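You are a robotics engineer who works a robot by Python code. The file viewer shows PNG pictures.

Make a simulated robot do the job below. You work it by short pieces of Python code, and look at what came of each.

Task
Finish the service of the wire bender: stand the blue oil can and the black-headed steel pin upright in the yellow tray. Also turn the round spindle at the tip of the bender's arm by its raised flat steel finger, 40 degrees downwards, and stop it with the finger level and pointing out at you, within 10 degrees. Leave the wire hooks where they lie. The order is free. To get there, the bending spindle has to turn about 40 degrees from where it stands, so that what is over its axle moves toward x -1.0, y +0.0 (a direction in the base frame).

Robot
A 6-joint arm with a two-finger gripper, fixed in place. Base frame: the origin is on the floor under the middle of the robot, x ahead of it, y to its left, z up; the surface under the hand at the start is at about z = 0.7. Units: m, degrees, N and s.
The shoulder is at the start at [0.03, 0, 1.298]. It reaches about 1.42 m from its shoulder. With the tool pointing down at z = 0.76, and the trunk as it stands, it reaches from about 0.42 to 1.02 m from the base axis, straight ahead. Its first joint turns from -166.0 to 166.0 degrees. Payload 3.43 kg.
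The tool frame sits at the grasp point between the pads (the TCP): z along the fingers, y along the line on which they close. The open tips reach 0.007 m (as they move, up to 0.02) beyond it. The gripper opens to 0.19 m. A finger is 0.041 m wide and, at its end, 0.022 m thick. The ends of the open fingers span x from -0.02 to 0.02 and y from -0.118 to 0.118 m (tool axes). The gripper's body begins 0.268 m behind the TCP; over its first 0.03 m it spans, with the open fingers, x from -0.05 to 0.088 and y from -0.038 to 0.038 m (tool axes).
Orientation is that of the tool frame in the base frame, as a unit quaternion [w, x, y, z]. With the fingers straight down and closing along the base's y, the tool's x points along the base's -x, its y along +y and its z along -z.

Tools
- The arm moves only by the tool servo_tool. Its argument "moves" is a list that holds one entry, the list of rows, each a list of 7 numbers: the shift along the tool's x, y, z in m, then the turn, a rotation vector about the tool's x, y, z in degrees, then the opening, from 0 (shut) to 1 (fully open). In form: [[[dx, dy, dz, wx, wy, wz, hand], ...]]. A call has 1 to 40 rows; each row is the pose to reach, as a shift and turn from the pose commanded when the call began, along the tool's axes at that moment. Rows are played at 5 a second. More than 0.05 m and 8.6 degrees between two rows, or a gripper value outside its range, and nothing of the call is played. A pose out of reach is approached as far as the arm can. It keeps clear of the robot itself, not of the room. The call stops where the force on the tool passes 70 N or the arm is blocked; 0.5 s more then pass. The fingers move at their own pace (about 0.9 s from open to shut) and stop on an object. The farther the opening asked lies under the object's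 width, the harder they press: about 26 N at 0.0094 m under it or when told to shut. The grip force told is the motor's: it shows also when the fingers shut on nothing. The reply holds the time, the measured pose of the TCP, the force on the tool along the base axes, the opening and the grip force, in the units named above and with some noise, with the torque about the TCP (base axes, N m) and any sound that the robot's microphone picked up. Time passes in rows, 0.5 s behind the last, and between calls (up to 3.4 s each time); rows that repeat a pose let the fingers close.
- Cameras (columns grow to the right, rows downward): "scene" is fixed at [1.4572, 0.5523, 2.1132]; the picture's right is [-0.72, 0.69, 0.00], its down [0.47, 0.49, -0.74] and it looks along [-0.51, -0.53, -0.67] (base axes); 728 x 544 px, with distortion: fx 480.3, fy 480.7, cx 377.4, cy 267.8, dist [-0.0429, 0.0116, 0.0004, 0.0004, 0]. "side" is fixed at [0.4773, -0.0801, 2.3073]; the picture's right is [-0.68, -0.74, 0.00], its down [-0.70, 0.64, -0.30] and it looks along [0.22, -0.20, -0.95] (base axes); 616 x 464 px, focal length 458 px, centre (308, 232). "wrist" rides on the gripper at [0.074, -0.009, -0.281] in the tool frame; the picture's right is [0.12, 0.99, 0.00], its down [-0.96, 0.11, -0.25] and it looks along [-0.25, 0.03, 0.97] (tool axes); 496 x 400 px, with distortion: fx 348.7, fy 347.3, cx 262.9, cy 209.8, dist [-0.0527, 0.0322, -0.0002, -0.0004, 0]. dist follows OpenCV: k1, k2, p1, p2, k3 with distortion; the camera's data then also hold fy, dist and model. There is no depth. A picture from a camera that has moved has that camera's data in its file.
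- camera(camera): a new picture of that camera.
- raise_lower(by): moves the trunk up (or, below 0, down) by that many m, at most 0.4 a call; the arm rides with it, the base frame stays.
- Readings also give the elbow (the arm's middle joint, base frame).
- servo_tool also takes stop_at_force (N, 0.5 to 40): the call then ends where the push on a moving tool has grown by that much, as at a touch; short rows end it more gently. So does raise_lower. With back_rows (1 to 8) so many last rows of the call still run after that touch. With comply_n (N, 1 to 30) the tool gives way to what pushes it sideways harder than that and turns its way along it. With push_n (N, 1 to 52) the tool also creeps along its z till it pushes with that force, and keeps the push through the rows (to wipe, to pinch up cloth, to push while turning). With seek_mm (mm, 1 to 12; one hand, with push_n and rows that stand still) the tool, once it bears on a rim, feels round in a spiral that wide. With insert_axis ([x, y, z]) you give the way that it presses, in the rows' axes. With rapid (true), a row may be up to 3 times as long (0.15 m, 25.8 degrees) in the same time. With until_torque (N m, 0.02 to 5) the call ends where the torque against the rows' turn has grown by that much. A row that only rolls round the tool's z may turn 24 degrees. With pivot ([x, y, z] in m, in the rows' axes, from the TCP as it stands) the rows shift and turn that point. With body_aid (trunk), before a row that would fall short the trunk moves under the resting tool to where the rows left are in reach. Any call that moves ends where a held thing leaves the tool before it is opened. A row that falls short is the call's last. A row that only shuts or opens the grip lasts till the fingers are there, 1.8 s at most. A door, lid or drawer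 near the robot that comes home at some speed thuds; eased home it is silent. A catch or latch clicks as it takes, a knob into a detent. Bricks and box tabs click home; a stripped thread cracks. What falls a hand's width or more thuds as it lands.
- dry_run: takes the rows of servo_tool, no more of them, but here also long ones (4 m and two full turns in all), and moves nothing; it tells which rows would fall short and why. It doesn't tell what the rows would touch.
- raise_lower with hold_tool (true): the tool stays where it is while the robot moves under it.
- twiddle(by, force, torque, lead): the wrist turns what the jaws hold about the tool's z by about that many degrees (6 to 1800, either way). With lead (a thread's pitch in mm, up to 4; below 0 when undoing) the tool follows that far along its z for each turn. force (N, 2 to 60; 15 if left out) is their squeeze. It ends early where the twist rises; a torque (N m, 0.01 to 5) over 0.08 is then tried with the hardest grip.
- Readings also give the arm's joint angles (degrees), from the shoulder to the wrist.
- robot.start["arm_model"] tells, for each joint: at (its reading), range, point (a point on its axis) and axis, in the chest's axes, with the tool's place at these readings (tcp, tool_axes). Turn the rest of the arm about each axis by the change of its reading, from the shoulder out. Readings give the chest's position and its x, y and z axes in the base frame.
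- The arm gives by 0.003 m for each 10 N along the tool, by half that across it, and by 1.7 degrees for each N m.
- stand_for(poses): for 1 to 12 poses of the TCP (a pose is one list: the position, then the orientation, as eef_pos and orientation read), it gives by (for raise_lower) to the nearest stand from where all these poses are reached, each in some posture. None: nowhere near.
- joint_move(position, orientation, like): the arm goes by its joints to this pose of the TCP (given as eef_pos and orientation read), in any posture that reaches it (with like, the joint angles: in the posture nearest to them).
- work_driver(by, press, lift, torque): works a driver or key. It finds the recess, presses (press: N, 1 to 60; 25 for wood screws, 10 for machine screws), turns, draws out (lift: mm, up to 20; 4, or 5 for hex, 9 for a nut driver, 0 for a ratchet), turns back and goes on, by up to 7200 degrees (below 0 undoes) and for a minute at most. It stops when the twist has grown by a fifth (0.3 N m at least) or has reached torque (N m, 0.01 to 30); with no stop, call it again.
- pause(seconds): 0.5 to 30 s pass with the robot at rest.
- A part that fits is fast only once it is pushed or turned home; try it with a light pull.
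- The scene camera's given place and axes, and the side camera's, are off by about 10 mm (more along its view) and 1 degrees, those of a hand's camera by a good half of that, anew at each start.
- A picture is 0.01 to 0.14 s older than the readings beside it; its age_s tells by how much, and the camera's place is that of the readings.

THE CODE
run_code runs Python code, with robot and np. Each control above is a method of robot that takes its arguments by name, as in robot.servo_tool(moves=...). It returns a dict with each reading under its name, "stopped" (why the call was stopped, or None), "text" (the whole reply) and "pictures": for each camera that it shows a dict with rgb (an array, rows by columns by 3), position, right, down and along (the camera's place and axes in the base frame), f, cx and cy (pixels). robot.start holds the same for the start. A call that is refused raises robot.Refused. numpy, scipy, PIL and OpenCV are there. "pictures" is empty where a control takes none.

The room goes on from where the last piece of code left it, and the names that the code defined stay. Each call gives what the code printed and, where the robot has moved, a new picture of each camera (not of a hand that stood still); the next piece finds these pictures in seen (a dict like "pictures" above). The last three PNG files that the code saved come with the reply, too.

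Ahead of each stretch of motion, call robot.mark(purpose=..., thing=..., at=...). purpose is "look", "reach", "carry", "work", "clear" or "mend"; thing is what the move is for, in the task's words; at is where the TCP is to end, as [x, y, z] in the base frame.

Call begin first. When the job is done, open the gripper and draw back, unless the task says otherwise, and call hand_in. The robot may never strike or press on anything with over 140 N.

Request:
begin()

```text
The code runs in /workdir/runs/start0.
t: 0.0
eef_pos: [0.3886, -0.4626, 1.6168]
orientation: [0.001, 0.0, 1.0, -0.001]
wrist_force: [-0.8, -0.3, 0.6]
torque: [0.04, -0.05, 0.02]
opening: 0.19
gripper_force: 0.1
joint angles: [52.3, 16.1, 0.0, 52.0, 0.0, 111.9, -52.2]
elbow: [0.1539, -0.1574, 1.8342]
trunk travel left (down, up): [-0.275, 0.165]
chest position: [-0.0004, 0.0004, 1.2949]
chest axes: [[1.0, -0.0004, -0.0004], [0.0004, 1.0, 0.0001], [0.0004, -0.0001, 1.0]]
at 0 s; pictures: scene, wrist, side
```

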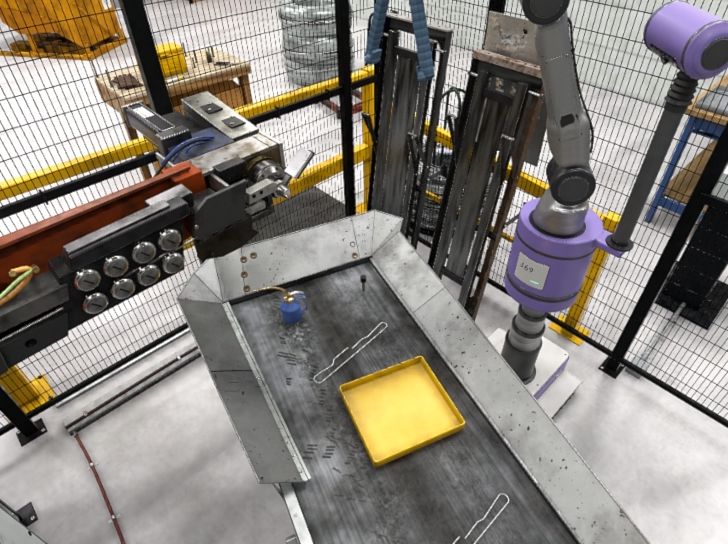

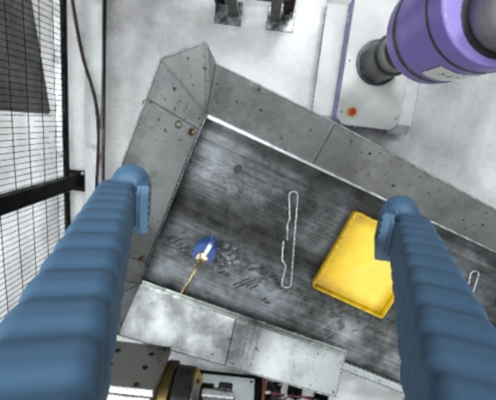

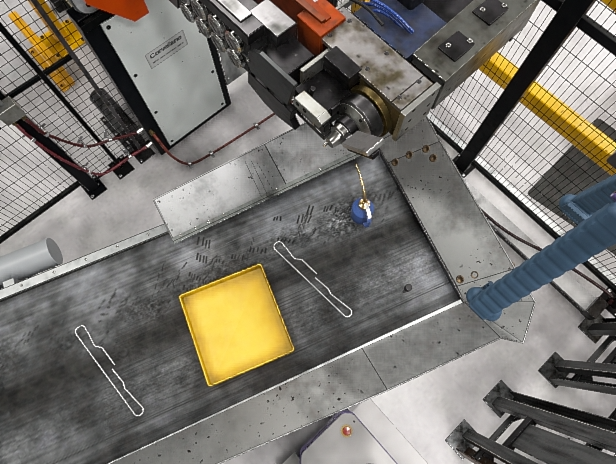

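```python
from PIL import Image
import cv2
S=robot.start
print({k:v for k,v in S.items() if k not in('pictures','text')})
for n,p in S['pictures'].items():
    print(n,{k:v for k,v in p.items() if k!='rgb'})
def crop(p,x0,y0,x1,y1,s,name,grid=True):
    im=p['rgb'] if isinstance(p,dict) else p
    c=cv2.resize(im[y0:y1,x0:x1],None,fx=s,fy=s,interpolation=cv2.INTER_CUBIC).copy()
    if grid:
        step=10 if s>=6 else 20
        for x in range((x0//step+1)*step,x1,step):
            X=int((x-x0+.5)*s); cv2.line(c,(X,0),(X,8),(255,0,0),1); cv2.putText(c,str(x),(X-12,20),0,.4,(255,255,0),1)
        for y in range((y0//step+1)*step,y1,step):
            Y=int((y-y0+.5)*s); cv2.line(c,(0,Y),(8,Y),(255,0,0),1); cv2.putText(c,str(y),(10,Y+4),0,.4,(255,255,0),1)
    Image.fromarray(c).save(name)
P0=S['pictures']
crop(P0['scene'],220,125,340,225,8,'a.png')
crop(P0['side'],280,55,420,175,8,'b.png')
crop(P0['scene'],240,255,400,345,6,'c.png')
```

```text
{'stopped': None, 't': 0.0, 'eef_pos': [0.3886, -0.4626, 1.6168], 'orientation': [0.001, 0.0, 1.0, -0.001], 'wrist_force': [-0.8, -0.3, 0.6], 'torque': [0.04, -0.05, 0.02], 'opening': 0.19, 'gripper_force': 0.1, 'joint angles': [52.3, 16.1, 0.0, 52.0, 0.0, 111.9, -52.2], 'elbow': [0.1539, -0.1574, 1.8342], 'trunk travel left (down, up)': [-0.275, 0.165], 'chest position': [-0.0004, 0.0004, 1.2949], 'chest axes': [[1.0, -0.0004, -0.0004], [0.0004, 1.0, 0.0001], [0.0004, -0.0001, 1.0]], 'arm_model': {'at': [52.26, 16.12, 0.0, 52.02, 0.0, 111.86, -52.24], 'range': [[-164.0, 164.0], [-84.0, 118.0], [0.0, 0.0], [2.0, 147.0], [-164.0, 164.0], [-115.0, 115.0], [-172.0, 172.0]], 'point': [[0.0295, 0.0001, -0.1765], [0.0294, 0.0001, 0.0015], [0.0584, -0.0375, 0.1658], [0.1525, -0.1593, 0.5367], [0.2204, -0.247, 0.6297], [0.3865, -0.4616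, 0.7387], [0.3865, -0.4616, 0.6687]], 'axis': [[0.0004, -0.0001, -1.0], [0.7908, 0.6121, 0.0003], [0.0, 0.0, 0.0], [0.7908, 0.6121, 0.0003], [0.5679, -0.7339, 0.3726], [0.7908, 0.6121, 0.0003], [0.0004, -0.0001, -1.0]], 'slides': [False, False, False, False, False, False, False], 'tcp': [0.3866, -0.4616, 0.3237], 'tool_axes': [[-1.0, 0.0004, -0.0004], [0.0004, 1.0, -0.0001], [0.0004, -0.0001, -1.0]]}}
scene {'position': array([1.4572, 0.5523, 2.1132]), 'right': array([-0.7202,  0.6938,  0.    ]), 'down': array([ 0.468 ,  0.4858, -0.7382]), 'along': array([-0.5121, -0.5316, -0.6746]), 'f': 480.3, 'cx': 377.4, 'cy': 267.8, 'fy': 480.7, 'dist': array([-0.0429,  0.0116,  0.0004,  0.0004,  0.    ]), 'model': 'radial', 'age_s': 0.12}
wrist {'position': array([ 0.3151, -0.47  ,  1.8992]), 'right': array([-1.176e-01,  9.931e-01,  3.000e-04]), 'down': array([0.9625, 0.114 , 0.2462]), 'along': array([ 0.2445,  0.0292, -0.9692]), 'f': 348.7, 'cx': 262.9, 'cy': 209.8, 'fy': 347.3, 'dist': array([-0.0527,  0.0322, -0.0002, -0.0004,  0.    ]), 'model': 'radial', 'age_s': 0.121}
side {'position': array([ 0.4773, -0.0801,  2.3073]), 'right': array([-0.6757, -0.7371,  0.    ]), 'down': array([-0.7029,  0.6444, -0.3011]), 'along': array([ 0.2219, -0.2034, -0.9536]), 'f': 457.6, 'cx': 308.0, 'cy': 232.0, 'age_s': 0.106}
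at 0 s; pictures: a.png, b.png, c.png
```

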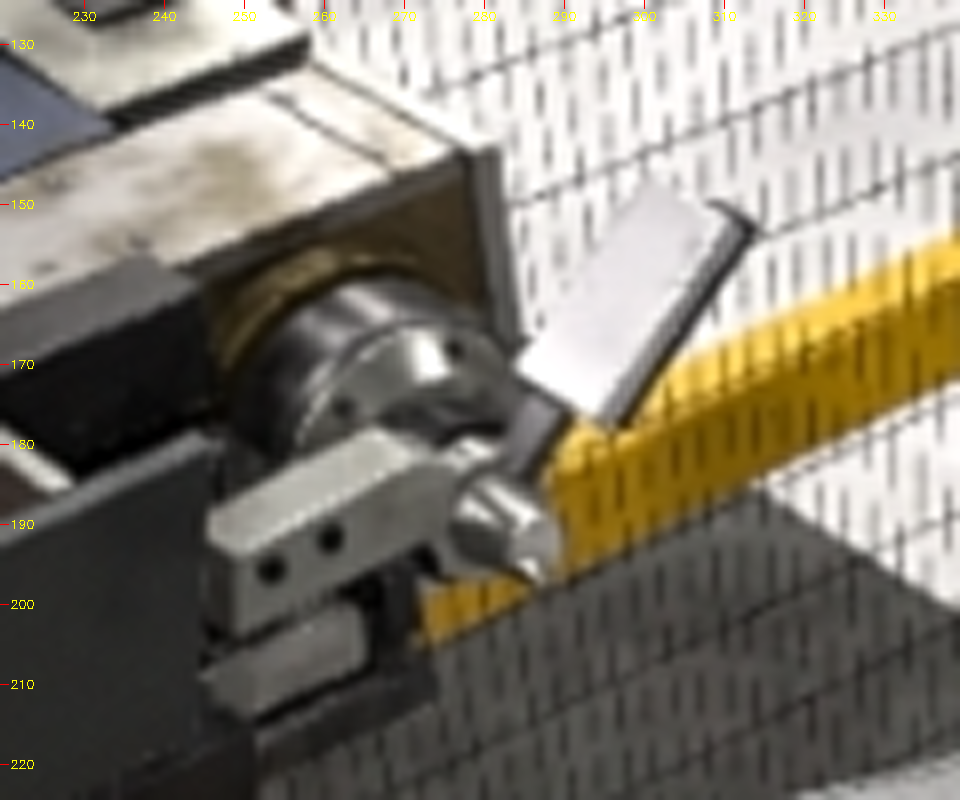

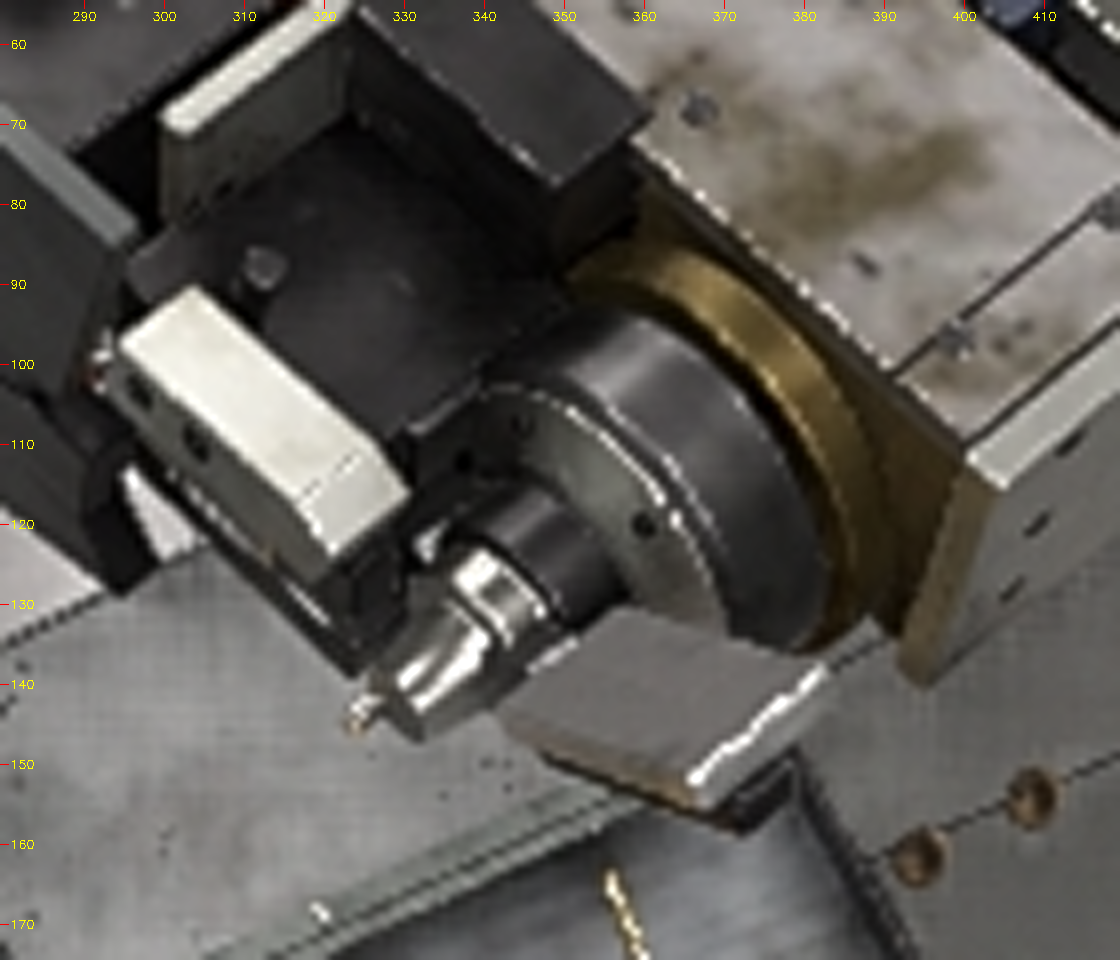

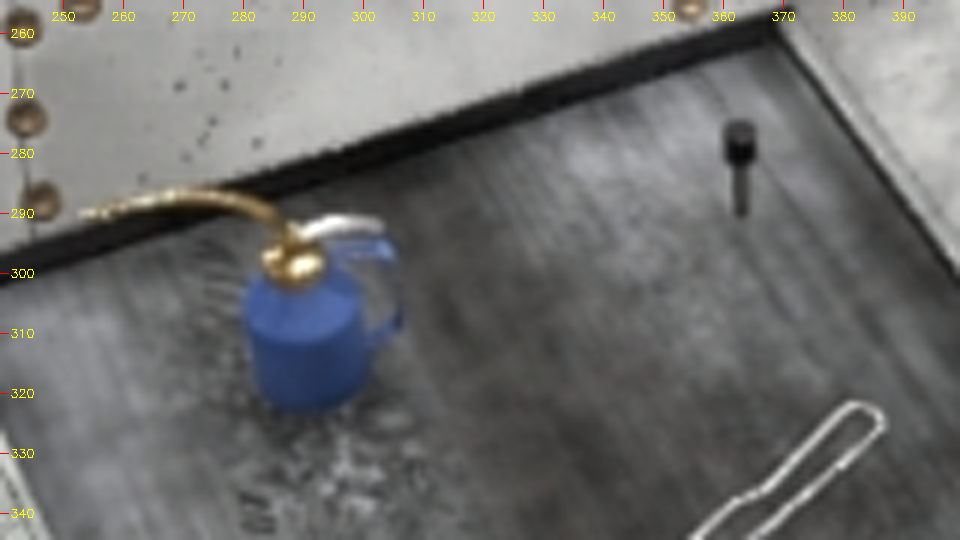

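```python
crop(P0['side'],330,150,480,330,6,'a.png')
crop(P0['wrist'],160,105,320,305,5,'b.png')
crop(P0['wrist'],100,330,280,400,6,'c.png')
```

```text
at 0 s; pictures: a.png, b.png, c.png
```

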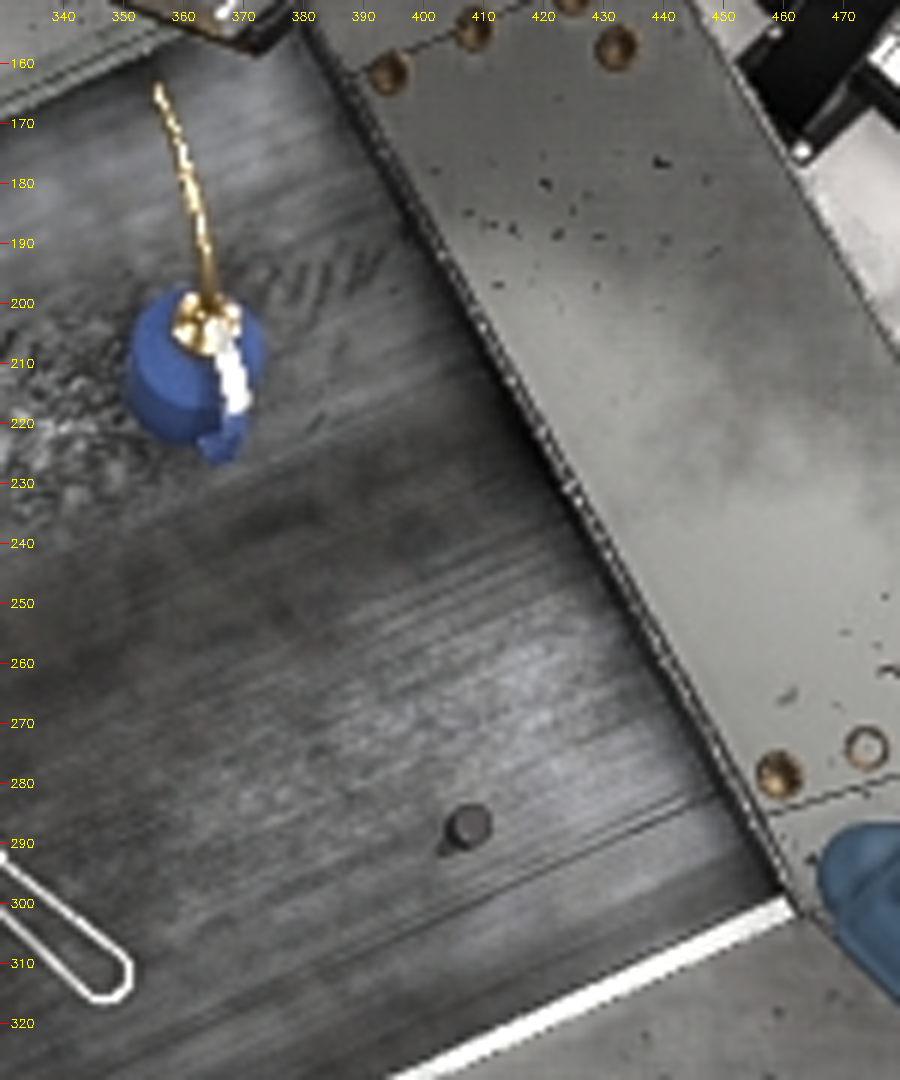

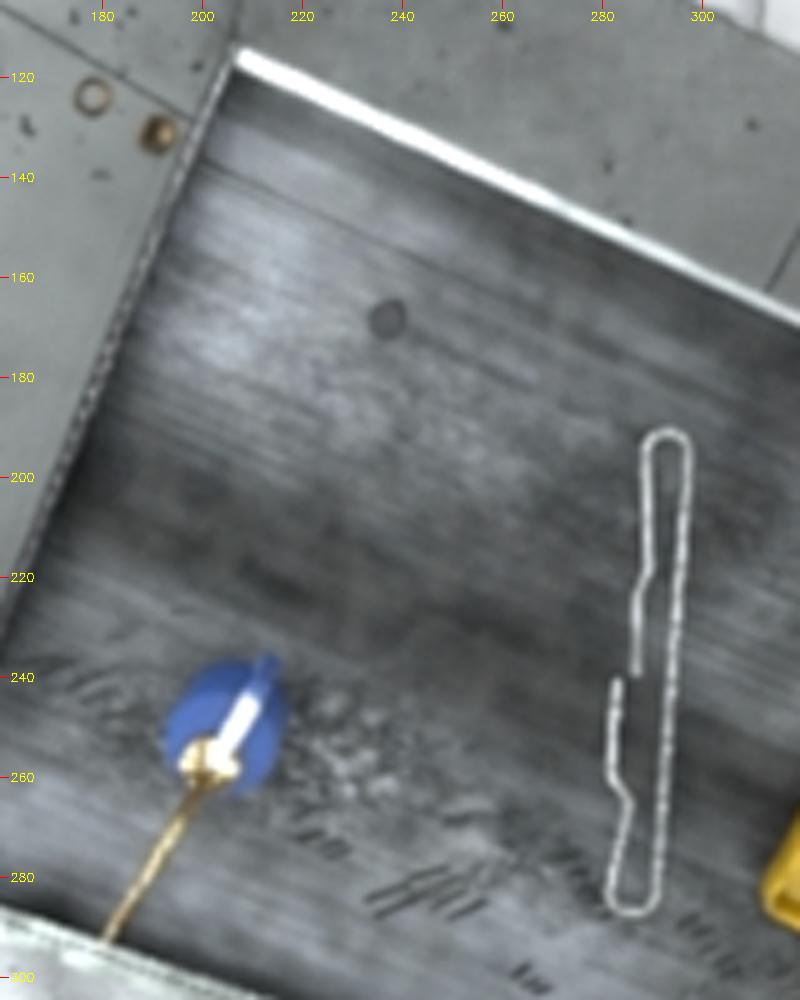

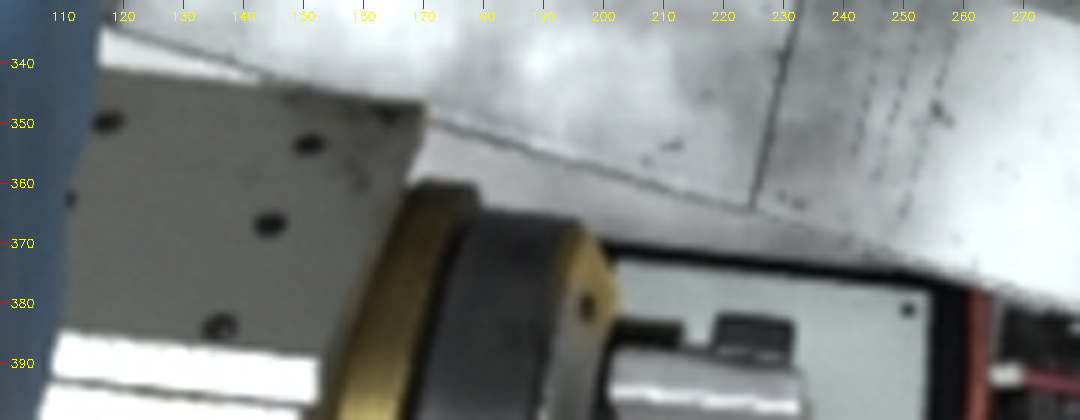

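```python
crop(P0['scene'],300,310,480,475,6,'a.png')
crop(P0['side'],170,230,360,395,6,'b.png')
crop(P0['wrist'],270,180,410,330,6,'c.png')
```

```text
at 0 s; pictures: a.png, b.png, c.png
```

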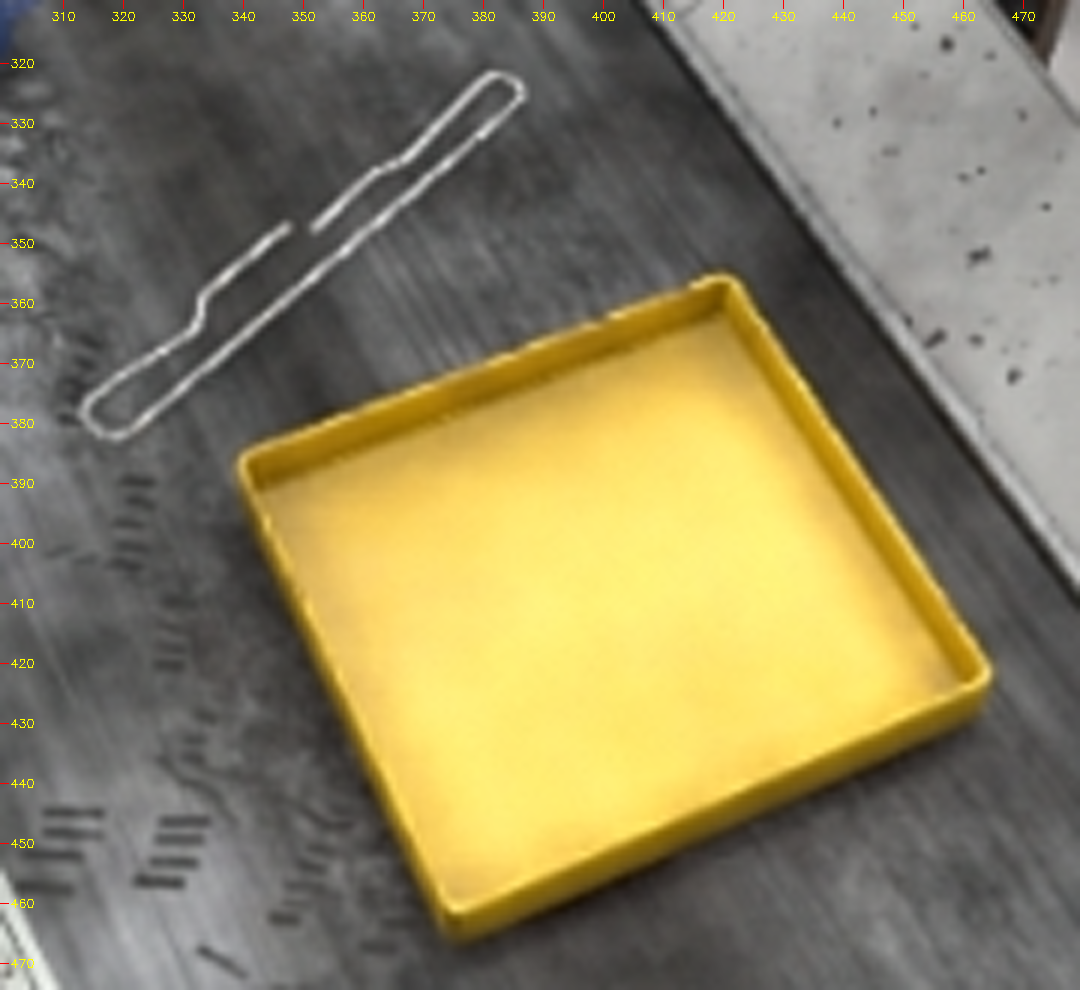

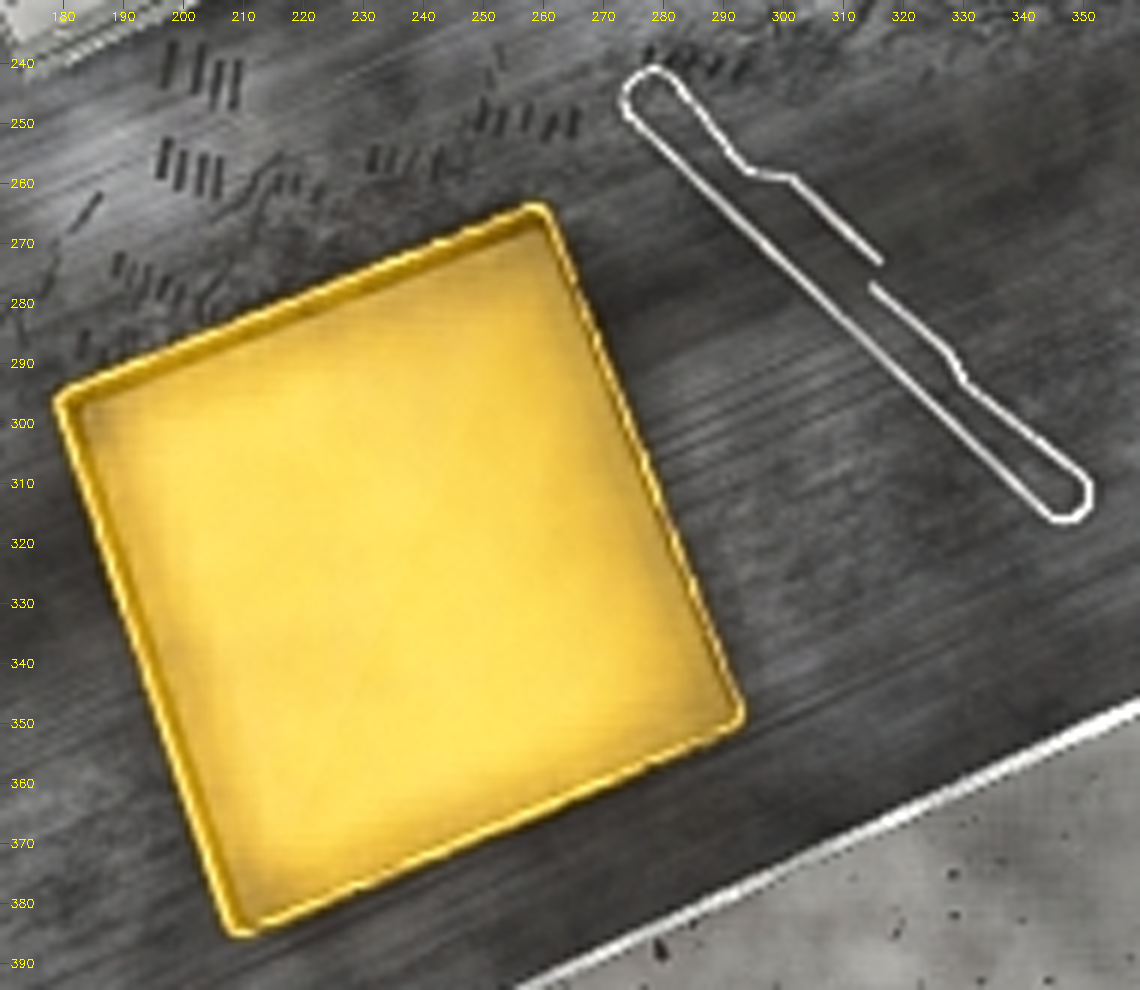

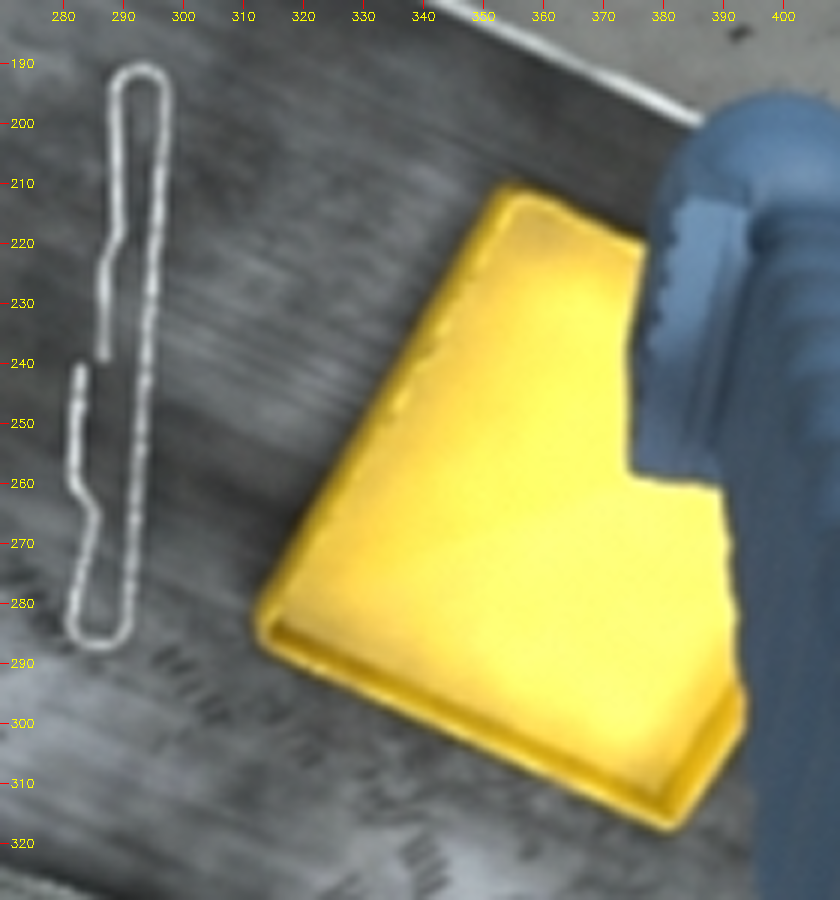

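```python
from scipy.spatial.transform import Rotation as Rot
from scipy.optimize import least_squares
np.set_printoptions(precision=4,suppress=True,linewidth=150)
def cam(p):
    R=np.array([p['right'],p['down'],p['along']],float); u,_,v=np.linalg.svd(R); R=u@v
    return dict(R=R,t=np.array(p['position'],float),fx=p['f'],fy=p.get('fy',p['f']),cx=p['cx'],cy=p['cy'],d=np.array(p.get('dist',np.zeros(5)),float))
def proj(c,X):
    X=np.atleast_2d(X); q=(X-c['t'])@c['R'].T; x=q[:,0]/q[:,2]; y=q[:,1]/q[:,2]; r=x*x+y*y
    k1,k2,p1,p2,k3=c['d']; f=1+k1*r+k2*r*r+k3*r**3
    xd=x*f+2*p1*x*y+p2*(r+2*x*x); yd=y*f+p1*(r+2*y*y)+2*p2*x*y
    return np.c_[c['fx']*xd+c['cx'],c['fy']*yd+c['cy']]
def ray(c,uv):
    K=np.array([[c['fx'],0,c['cx']],[0,c['fy'],c['cy']],[0,0,1]])
    n=cv2.undistortPoints(np.array([[uv]],float),K,c['d'])[0,0]
    d=c['R'].T@np.array([n[0],n[1],1]); return d/np.linalg.norm(d)
def onz(c,uv,z):
    d=ray(c,uv); return c['t']+d*(z-c['t'][2])/d[2]
def tri(obs):
    A=np.zeros((3,3));b=np.zeros(3)
    for c,uv in obs:
        d=ray(c,uv);M=np.eye(3)-np.outer(d,d);A+=M;b+=M@c['t']
    X=np.linalg.solve(A,b); return X,[np.round(proj(c,X)[0]-uv,1) for c,uv in obs]
C={n:cam(p) for n,p in P0.items()}
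pts={
'hA':dict(scene=(384.5,322.5),side=(350,314.8),wrist=(293.2,190.8)),
'hB':dict(scene=(315.3,380.8),side=(275.3,242.5),wrist=(285.8,287)),
'g1':dict(scene=(351.8,347.8),side=(315,277.3),wrist=(286.8,239.2)),
'g2':dict(scene=(347.5,347.5),side=(316.3,273.2),wrist=(283,240.7)),
'C1':dict(scene=(420.7,355.7),side=(293,349.2),wrist=(354.5,211.2)),
'C2':dict(scene=(339.8,386.3),side=(259.8,263.8),wrist=(313.2,286.2)),
'C3':dict(scene=(374.8,461.5),side=(179,296),wrist=(382,317)),
'C4':dict(scene=(464.2,422.5),side=(208.5,384.8)),
'pintop':dict(scene=(362.8,276.2),side=(407.7,287.2),wrist=(236.9,168.3)),
'pinfoot':dict(scene=(363,290),side=(403.3,291.3)),
'spout':dict(scene=(253.2,290.2),side=(355.7,164.2),wrist=(180.9,292.5)),
'b1':dict(scene=(354.7,255.7),side=(459.3,278.5),wrist=(190.9,131.3)),
'b2':dict(scene=(246.3,287.7),side=(393.9,161.7)),
'b3':dict(scene=(243.8,274.2),side=(408.2,154.3)),
'cap':dict(scene=(288,297),side=(363.7,202.8),wrist=(201.2,257)),
'sptip':dict(scene=(287,196.5),side=(323.7,144.7)),
'f_out_near':dict(scene=(309.5,151.5),side=(365.3,152.3)),
'f_out_far':dict(scene=(301,146.5),side=(381.5,137.5)),
'f_in_near':dict(scene=(294.5,177.5),side=(341,143.5)),
'f_in_far':dict(scene=(284,170),side=(357.5,130.5)),
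}
for k,o in pts.items():
    X,e=tri([(C[n],uv) for n,uv in o.items()]); print(k,X,e)
crop(P0['scene'],175,195,420,320,4,'a.png')
crop(P0['side'],340,90,560,360,4,'b.png')
crop(P0['wrist'],100,20,420,260,3,'c.png')
```

```text
hA [ 0.5429 -0.3371  0.6512] [array([ 3.2, -0. ]), array([-1.7, -3.1]), array([-1.5, -0.9])]
hB [ 0.9229 -0.3125  0.6595] [array([ 2. , -0.3]), array([-1.9, -1.7]), array([-1.2, -1.1])]
g1 [ 0.7271 -0.3344  0.6554] [array([ 2.2, -0.3]), array([-1.9, -2.4]), array([-1.1, -1.4])]
g2 [ 0.7359 -0.3483  0.6524] [array([ 2.3, -0.3]), array([-2.1, -2.3]), array([-1.3, -1.4])]
C1 [ 0.5857 -0.1082  0.6889] [array([2.9, 0.2]), array([-0.3, -2.9]), array([-0.7, -0.4])]
C2 [ 0.8898 -0.214   0.6968] [array([ 2. , -0.3]), array([-1.6, -1.8]), array([-1., -1.])]
C3 [0.9897 0.0699 0.7049] [array([3.3, 0. ]), array([-0.7, -1.8]), array([-1.4, -0.2])]
C4 [0.6879 0.1746 0.6946] [array([3.1, 0.5]), array([ 1. , -3.1])]
pintop [ 0.4734 -0.5428  0.7203] [array([2.5, 0.1]), array([-1.8, -3.2]), array([-0.9, -1.5])]
pinfoot [ 0.4663 -0.5529  0.6224] [array([2.2, 0.6]), array([ 0.5, -2.7])]
spout [ 0.9023 -0.6871  0.8315] [array([ 2.3, -0. ]), array([-2.6, -1.4]), array([-2.3, -0.9])]
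b1 [ 0.3685 -0.7181  0.6632] [array([ 1.6, -0.2]), array([-2.6, -2.7]), array([-1. , -2.3])]
b2 [ 0.8484 -0.883   0.6643] [array([1.1, 0.5]), array([ 0.2, -1.3])]
b3 [ 0.825  -0.9303  0.6969] [array([0.9, 0.4]), array([ 0.2, -1.1])]
cap [ 0.7937 -0.6342  0.7573] [array([ 1.6, -0.2]), array([-2.1, -1.9]), array([-1. , -1.5])]
sptip [ 0.8402 -0.4636  1.3317] [array([0.2, 0.1]), array([ 0. , -0.3])]
f_out_near [ 0.7323 -0.4803  1.4275] [array([0.7, 0.3]), array([ 0.2, -1. ])]
f_out_far [ 0.7314 -0.5277  1.4271] [array([-0.5, -0.3]), array([-0.1,  0.8])]
f_in_near [ 0.7994 -0.4772  1.3725] [array([-0.3, -0.2]), array([-0.1,  0.4])]
f_in_far [ 0.7981 -0.5286  1.3741] [array([0.1, 0. ]), array([ 0. , -0.1])]
at 0 s; pictures: a.png, b.png, c.png
```

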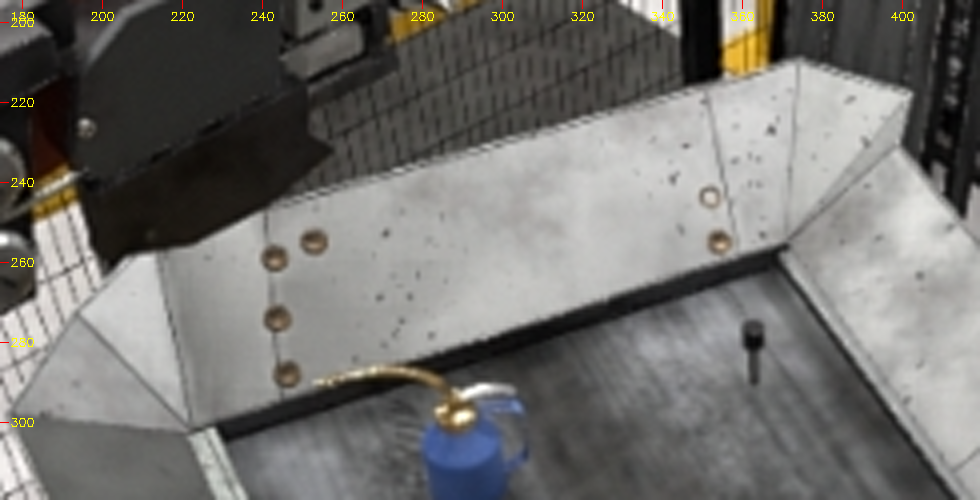

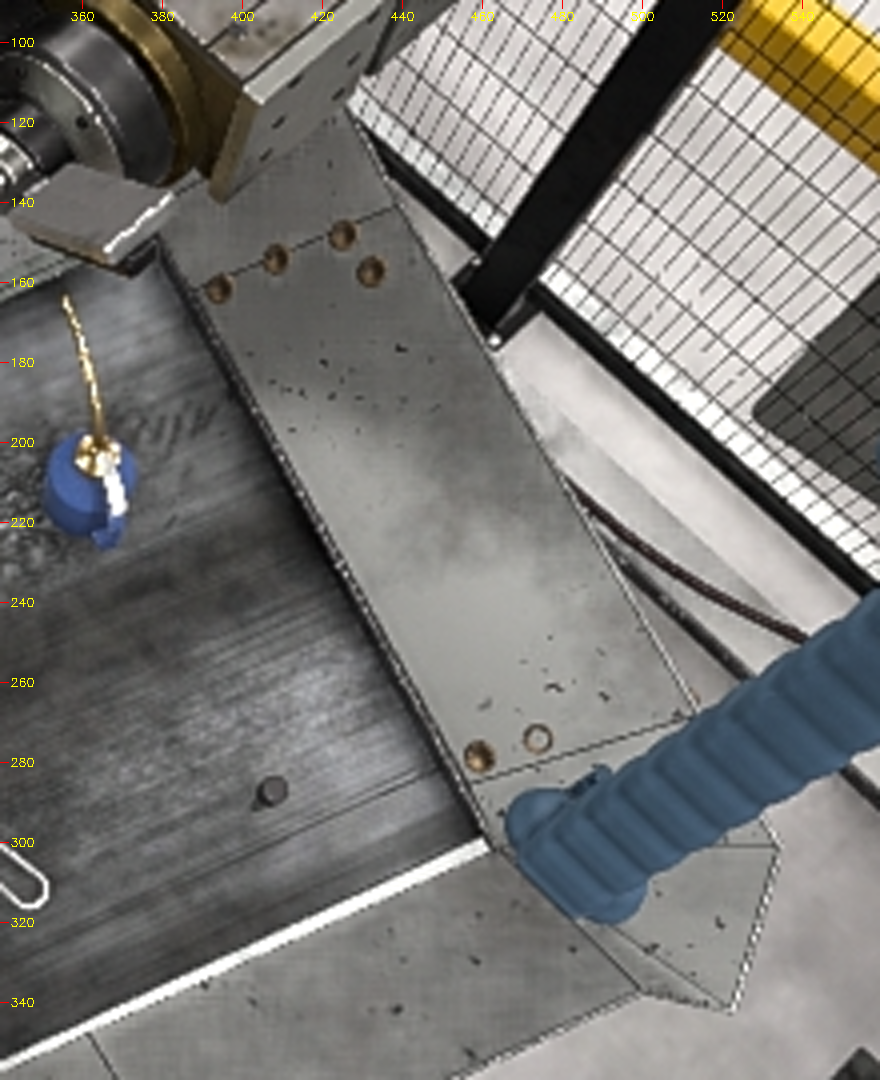

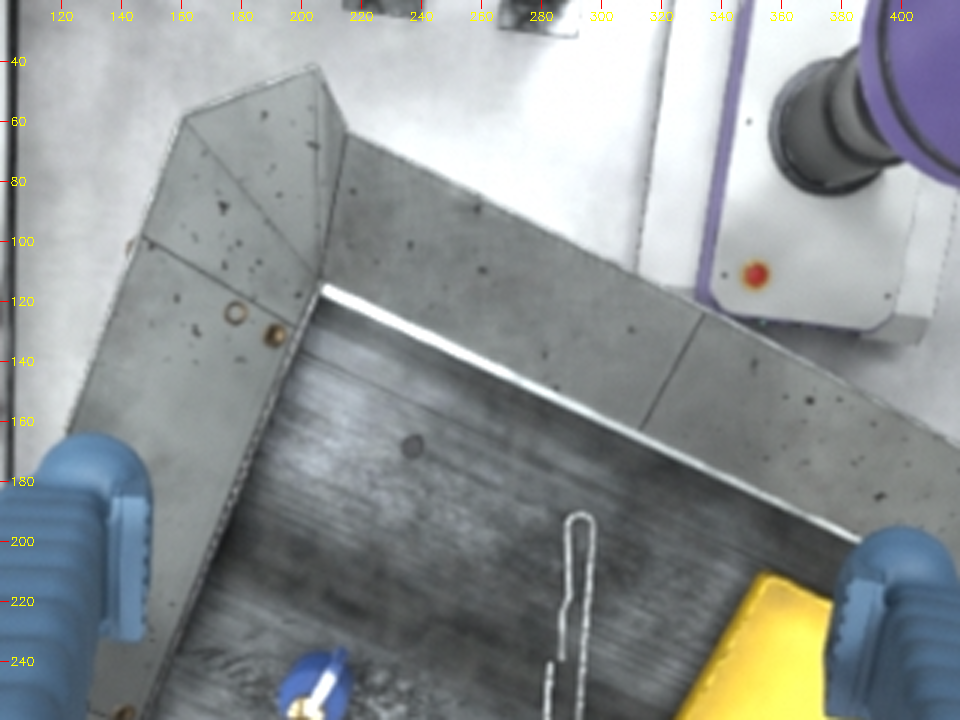

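```python
pts.update({
'b1':dict(scene=(354.5,255.3),side=(459.4,278.4),wrist=(190.9,131.3)),
'ring':dict(scene=(352,243.8),side=(474,274),wrist=(177.9,123.9)),
'b2':dict(scene=(246.5,288.1),side=(394.1,161.8)),
'b4':dict(scene=(243,259.3),side=(425,148)),
'b5':dict(scene=(253,255),side=(432.3,157.3)),
'K1':dict(scene=(374.5,209.3),side=(534.5,301.5),wrist=(160.5,58.5)),
'K2':dict(scene=(402.3,217.3),side=(522.8,342.3),wrist=(204.8,41.2)),
'K3':dict(scene=(398.5,231.5),side=(500.3,337.3),wrist=(215.2,63.5)),
'red':dict(side=(347,431),wrist=(351.5,110.8)),
})
def q2R(q): return Rot.from_quat([q[1],q[2],q[3],q[0]]).as_matrix()
RAW={'scene':cam(P0['scene']),'side':cam(P0['side']),'wrist':cam(P0['wrist'])}
def adj(c,d):  # d in camera axes: rot(3, rad), shift(3)
    c=dict(c); c['t']=c['t']+c['R'].T@d[3:]; c['R']=Rot.from_rotvec(d[:3]).as_matrix()@c['R']; return c
def grp(n): return 'wrist' if n.startswith('w') else n
extra=[]
def ba(verbose=True,sig=0.5):
    global D,X,C
    names=list(pts); G=['scene','side','wrist']
    X0=np.array([tri([(RAW[n],uv) for n,uv in pts[k].items()])[0] for k in names])
    def f(v):
        D={g:v[6*i:6*i+6] for i,g in enumerate(G)}; X=dict(zip(names,v[18:].reshape(-1,3)))
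        Cc={n:adj(c,D[grp(n)]) for n,c in RAW.items()}
        r=[]
        for k in names:
            for n,uv in pts[k].items(): r+=list((proj(Cc[n],X[k])[0]-uv)/sig)
        for g in G:
            s=.6 if g=='wrist' else 1
            r+=list(D[g][:3]/np.radians(.6*s)); r+=list(D[g][3:]/(np.array([.006,.006,.012])*s))
        zs=np.array([X[k][2] for k in('hA','hB','g1','g2')]); r+=list((zs-zs.mean())/.002)
        zs=np.array([X[k][2] for k in('C1','C2','C3','C4')]); r+=list((zs-zs.mean())/.002)
        for e in extra: r+=list(e(X,Cc))
        return np.array(r)
    s=least_squares(f,np.r_[np.zeros(18),X0.ravel()],loss='soft_l1',f_scale=2,x_scale=.01)
    v=s.x; D={g:v[6*i:6*i+6] for i,g in enumerate(G)}; X=dict(zip(names,v[18:].reshape(-1,3)))
    C={n:adj(c,D[grp(n)]) for n,c in RAW.items()}
    sd=np.sqrt(np.diag(np.linalg.inv(s.jac.T@s.jac)))[18:].reshape(-1,3)
    for g in G: print(g,np.degrees(D[g][:3]),D[g][3:])
    if verbose:
        for i,k in enumerate(names): print(k,X[k],'sd',np.round(sd[i]*1000,1),'err',round(max(np.abs(proj(C[n],X[k])[0]-uv).max() for n,uv in pts[k].items()),1))
ba()
```

```text
scene [-0.5688 -0.3477  0.2112] [ 0.0003 -0.0008 -0.0094]
side [-0.2009  0.0785  0.5517] [ 0.0021 -0.0011  0.0143]
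wrist [-0.2041  0.2284 -0.1021] [ 0.0007 -0.0001 -0.0009]
hA [ 0.5379 -0.3393  0.6736] sd [ 6.7  7.  15.1] err 0.6
hB [ 0.9141 -0.3154  0.6737] sd [ 7.7  7.2 14.9] err 0.3
g1 [ 0.7199 -0.3369  0.6737] sd [ 7.   7.1 15. ] err 0.5
g2 [ 0.7286 -0.3504  0.6727] sd [ 7.   7.1 15. ] err 0.5
C1 [ 0.5799 -0.1134  0.709 ] sd [ 6.5  7.  14. ] err 0.9
C2 [ 0.8811 -0.2179  0.7104] sd [ 7.4  7.  14. ] err 0.4
C3 [0.9808 0.0639 0.7116] sd [ 7.8  7.6 13.9] err 0.3
C4 [0.6807 0.1693 0.711 ] sd [ 6.9  7.9 13.8] err 0.1
pintop [ 0.4706 -0.5407  0.7471] sd [ 6.5  7.4 15.4] err 0.4
pinfoot [ 0.4708 -0.5403  0.6674] sd [ 7.  8. 17.] err 0.3
spout [ 0.894  -0.6841  0.8492] sd [ 7.5  7.8 13.4] err 1.1
b1 [ 0.3693 -0.7111  0.6997] sd [ 7.1  8.9 17.4] err 0.4
b2 [ 0.8452 -0.8612  0.7046] sd [ 7.9 10.  16.5] err 0.0
b3 [ 0.8232 -0.905   0.7412] sd [ 7.7 10.2 16.2] err 0.1
cap [ 0.7865 -0.6318  0.7777] sd [ 7.1  7.7 14.2] err 0.3
sptip [ 0.8357 -0.4559  1.3514] sd [5.5 5.3 8. ] err 0.1
f_out_near [ 0.7297 -0.4703  1.4489] sd [5.  5.2 7.6] err 0.8
f_out_far [ 0.7301 -0.517   1.4492] sd [5.1 5.4 7.7] err 0.7
f_in_near [ 0.796 -0.469  1.393] sd [5.3 5.3 7.8] err 0.5
f_in_far [ 0.795  -0.5183  1.3953] sd [5.4 5.5 7.9] err 0.1
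ring [ 0.3486 -0.7482  0.7333] sd [ 7.   9.1 17.2] err 0.2
b4 [ 0.7915 -0.9502  0.7778] sd [ 7.6 10.5 16. ] err 0.2
b5 [ 0.7466 -0.9405  0.7815] sd [ 7.4 10.4 16.1] err 0.1
K1 [ 0.1638 -0.7917  0.8138] sd [ 7.9  9.7 17.7] err 0.2
K2 [ 0.101  -0.6689  0.8002] sd [ 8.3  8.5 17.4] err 0.3
K3 [ 0.1529 -0.64    0.7617] sd [ 7.9  8.4 17.4] err 0.4
red [ 0.2105 -0.0682  0.2086] sd [ 9.4  9.2 27.8] err 0.1
at 0 s; pictures: none, as the robot has not moved
```

```python
def avg(n,k=6):
    ps=[robot.camera(camera=n)['pictures'][n] for _ in range(k)]
    p=dict(ps[-1]); p['rgb']=np.mean([q['rgb'].astype(float) for q in ps],0).round().astype(np.uint8); return p
A0={n:avg(n) for n in('scene','side','wrist')}
def gam(p,g=.6): return (255*(p['rgb']/255.)**g).astype(np.uint8)
crop(A0['scene'],260,138,325,205,14,'a.png')
crop(gam(A0['side']),315,110,395,170,14,'b.png')
crop(gam(A0['wrist']),160,350,250,400,12,'c.png')
```

```text
at 0 s; pictures: a.png, b.png, c.png
```

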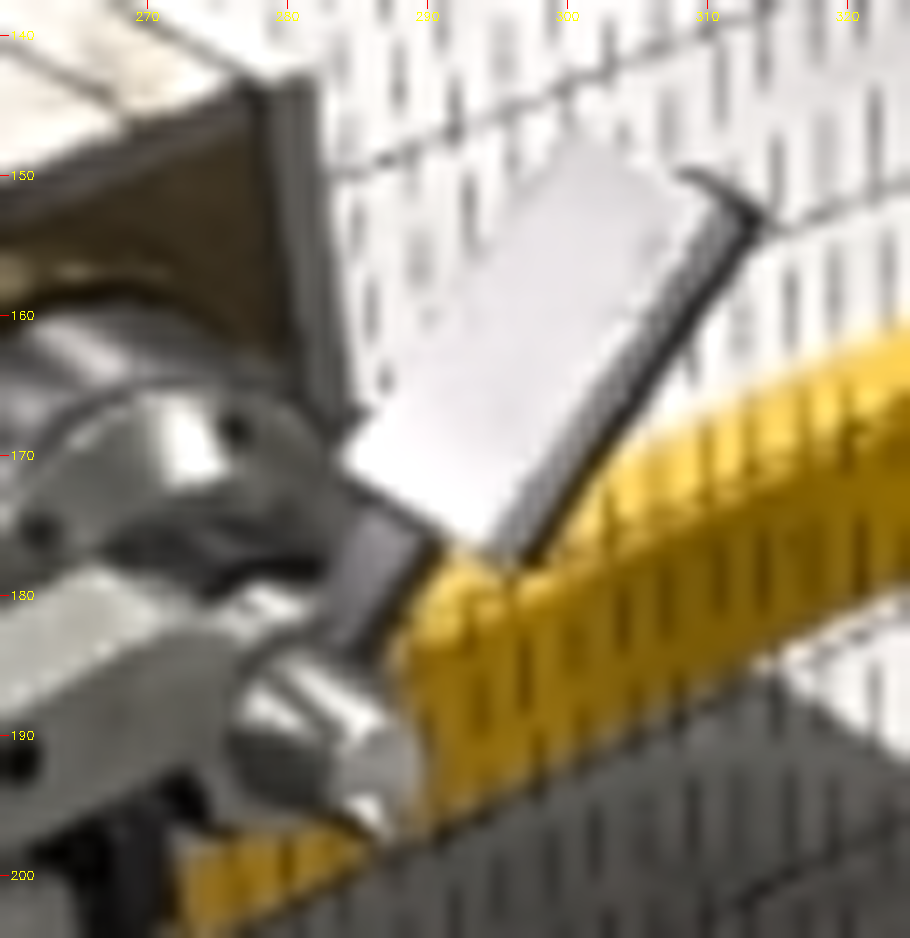

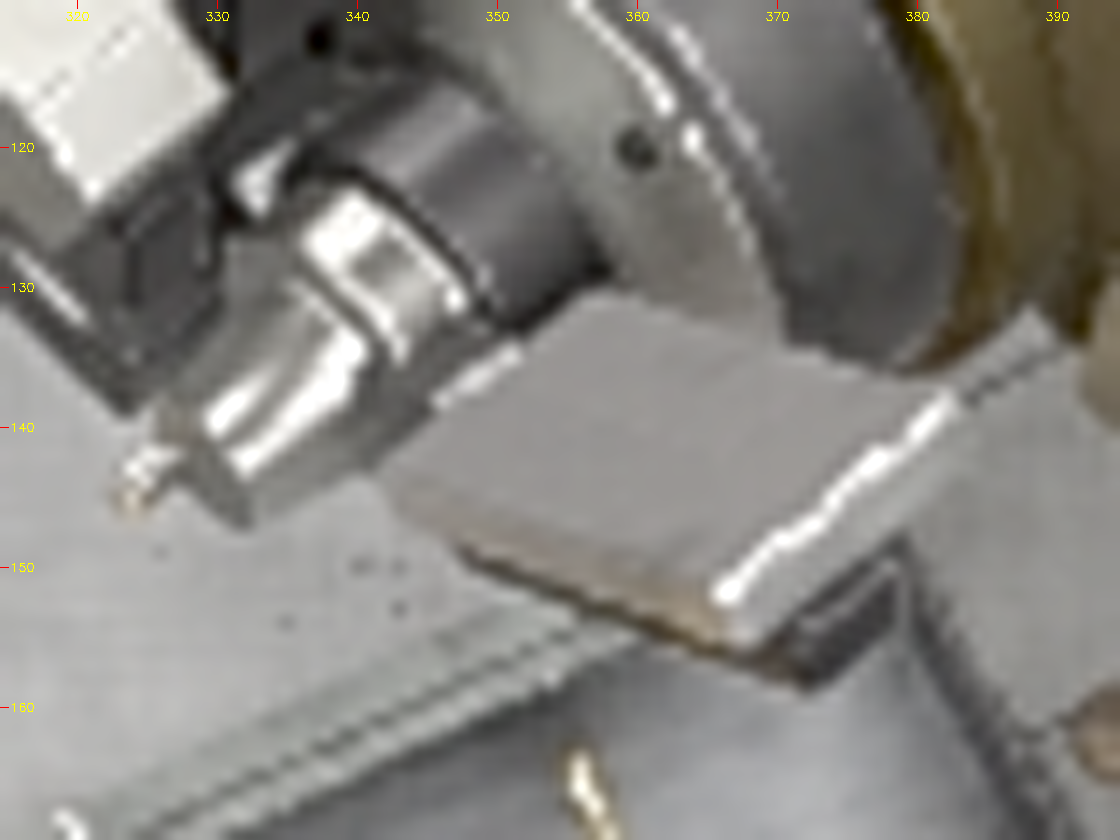

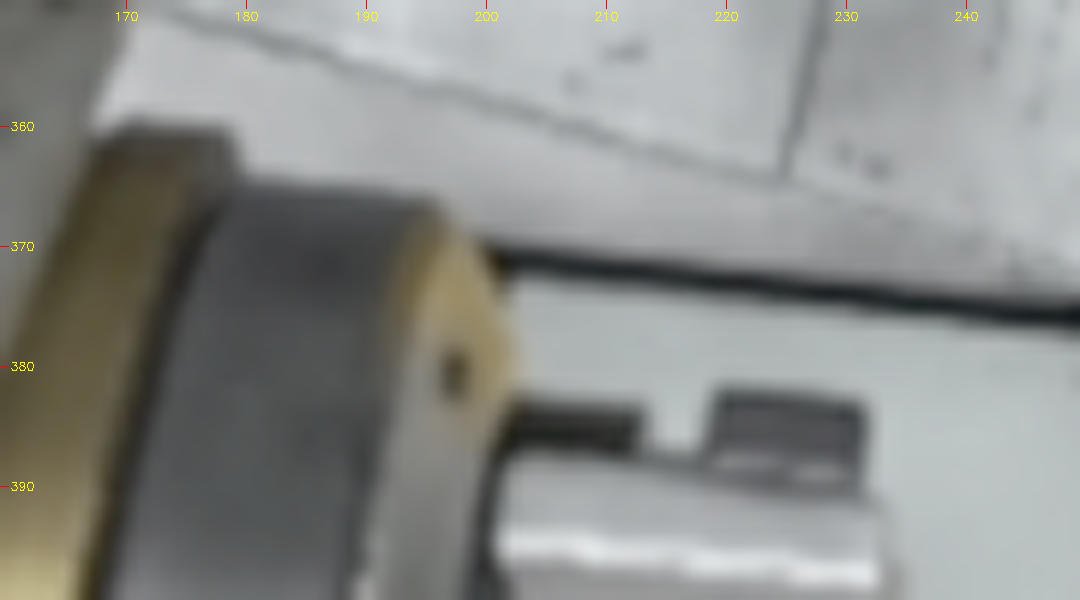

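```python
from scipy.spatial.transform import Slerp
from scipy.interpolate import CubicSpline, PchipInterpolator
def Rpy(pitch,yaw=0):  # pitch below level, yaw of the fingers' heading
    p=np.radians(pitch); z=np.array([np.cos(p),0,-np.sin(p)]); y=np.array([0,1.,0])
    return Rot.from_euler('z',yaw,degrees=True).as_matrix()@np.c_[np.cross(y,z),y,z]
def R2q(R):
    q=Rot.from_matrix(R).as_quat(); return [q[3],q[0],q[1],q[2]]
cmd=dict(p=np.array(S['eef_pos']),R=Rpy(90),o=0.19)
last=S
def rows_of(poses,c=None):
    c=c or cmd
    return [[*(c['R'].T@(p-c['p'])),*Rot.from_matrix(c['R'].T@R).as_rotvec(degrees=True),float(np.clip(o/0.19,0,1))] for p,R,o in poses]
def path(wps,c=None,step=.04,astep=7,ramp=2.5,blend=.0):
    """smooth path from the commanded pose through (p,R,o) waypoints, corners rounded by blend (m), eased at both ends"""
    c=c or cmd
    W=[(c['p'],c['R'],c['o'])]+[(np.array(p,float),R,o) for p,R,o in wps]
    L=[max(np.linalg.norm(b[0]-a[0])/step,np.degrees(Rot.from_matrix(a[1].T@b[1]).magnitude())/astep,1e-3) for a,b in zip(W,W[1:])]
    s=np.r_[0,np.cumsum(L)]
    V=np.array([np.r_[w[0],Rot.from_matrix(c['R'].T@w[1]).as_rotvec(),w[2]] for w in W])
    u=np.linspace(0,s[-1],2001); F=np.array([np.interp(u,s,V[:,i]) for i in range(7)]).T
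    if blend>0:
        h=int(min(blend/step,L[0],L[-1])/s[-1]*2000)
        if h>0:
            E=np.r_[2*F[0]-F[h:0:-1],F,2*F[-1]-F[-2:-h-2:-1]]; k=np.ones(2*h+1)/(2*h+1)
            F=np.array([np.convolve(E[:,i],k,'valid') for i in range(7)]).T
    n=int(np.ceil(s[-1]+ramp)); t=(np.arange(n*20)+.5)/20
    v=np.minimum(1,np.minimum(t,n-t)/max(ramp,1e-3)); d=np.cumsum(v); d=d[19::20]/d[-1]*s[-1]
    G=np.array([np.interp(d,u,F[:,i]) for i in range(7)]).T
    return [(g[:3],c['R']@Rot.from_rotvec(g[3:6]).as_matrix(),g[6]) for g in G]
def show(r):
    R=q2R(r['orientation'])
    print('t',r['t'],'pos',r['eef_pos'],'z',R[:,2],'y',R[:,1],'F',r['wrist_force'],'T',r['torque'],'open',r['opening'],'grip',r['gripper_force'],'stopped',r['stopped'])
    print(' q',r['joint angles'],'elbow',r['elbow'],'chest',r['chest position'],{k:v for k,v in r.items() if 'sound' in k or 'hear' in k})
def go(poses,**kw):
    global last
    r=robot.servo_tool(moves=[rows_of(poses)],**kw); last=r
    if r['stopped']: cmd.update(p=np.array(r['eef_pos']),R=q2R(r['orientation']),o=poses[-1][2]); print(r['text'])
    else: cmd.update(p=poses[-1][0],R=poses[-1][1],o=poses[-1][2])
    show(r); print(' err mm',(np.array(r['eef_pos'])-cmd['p'])*1000,'deg',Rot.from_matrix(q2R(r['orientation'])@cmd['R'].T).as_rotvec(degrees=True)); return r
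def dry(poses): print(robot.dry_run(moves=[rows_of(poses)])['text'])
ax=np.array([.836,-.493,1.351])
def fin(a,r=.12): a=np.radians(a); return ax+r*np.array([-np.cos(a),0,np.sin(a)])
G=fin(40); pre=G-.13*Rpy(55)[:,2]
dry([(pre,Rpy(55),.09),(G,Rpy(55),.09)]+[(fin(a),Rpy(15+a),.09) for a in(30,20,10,0)]+[(fin(0)-.08*Rpy(15)[:,2],Rpy(15),.09),(np.array([.6,-.52,1.1]),Rpy(40,-15),.1),(np.array([.69,-.585,.85]),Rpy(50,-26),.12),(np.array([.787,-.632,.71]),Rpy(50,-26),.12),(np.array([.787,-.632,.82]),Rpy(50,-26),.12),(np.array([.8,-.08,.82]),Rpy(50,0),.12),(np.array([.8,-.08,.71]),Rpy(50,0),.12)])
print(pre,G,len(path([(pre,Rpy(55),.09)])))
# overlay circles about the axle guess
def overlay(p,c,curves,box,s,name,g=1):
    x0,y0,x1,y1=box; im=gam(p,g); o=cv2.resize(im[y0:y1,x0:x1],None,fx=s,fy=s,interpolation=cv2.INTER_CUBIC).copy()
    for cv_ in curves:
        uv=(proj(c,np.array(cv_))-[x0,y0]+.5)*s
        if len(uv)==1: cv2.circle(o,tuple(int(v) for v in uv[0]),3,(255,0,0),-1)
        else: cv2.polylines(o,[np.round(uv*16).astype(np.int32)],False,(0,255,0),1,cv2.LINE_AA,4)
    Image.fromarray(o).save(name)
for a,b in(((276.2,167.9),(360,120.2)),((262.3,175.5),(344,107))):
    print(tri([(C['scene'],a),(C['side'],b)]))
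print(tri([(C['wrist'],(231.7,382.8)),(C['side'],(372,158.5))]))
print(tri([(C['wrist'],(232.5,397.5)),(C['side'],(366,152)),(C['scene'],(309.5,151.5))]),tri([(C['wrist'],(201,394.3)),(C['side'],(382,138)),(C['scene'],(301,146.5))]))
```

```text
would fall short: row 12, 13 (row 12: joint 6 at its end (1 is at the shoulder); short by 0.301 m and 15.0 degrees; another posture of the arm reaches the last pose; with body_aid the robot looks for a place from which the rows are in reach)
[ 0.6695 -0.493   1.5346] [ 0.7441 -0.493   1.4281] 10
(array([ 0.8084, -0.5383,  1.3995]), [array([0., 0.]), array([ 0., -0.])])
(array([ 0.8585, -0.537 ,  1.3953]), [array([-0., -0.]), array([-0.,  0.])])
(array([ 0.7119, -0.4732,  1.4428]), [array([ 0.5, -0.4]), array([ 0.1, -0.5])])
(array([ 0.7306, -0.4705,  1.4509]), [array([-0.1, -1.3]), array([-0.8, -1.1]), array([ 0.5, -0.2])]) (array([ 0.73  , -0.5174,  1.4501]), [array([ 1.5, -1.9]), array([-0.3, -0.3]), array([-0.7, -0.7])])
at 0 s; pictures: scene, wrist, side
```

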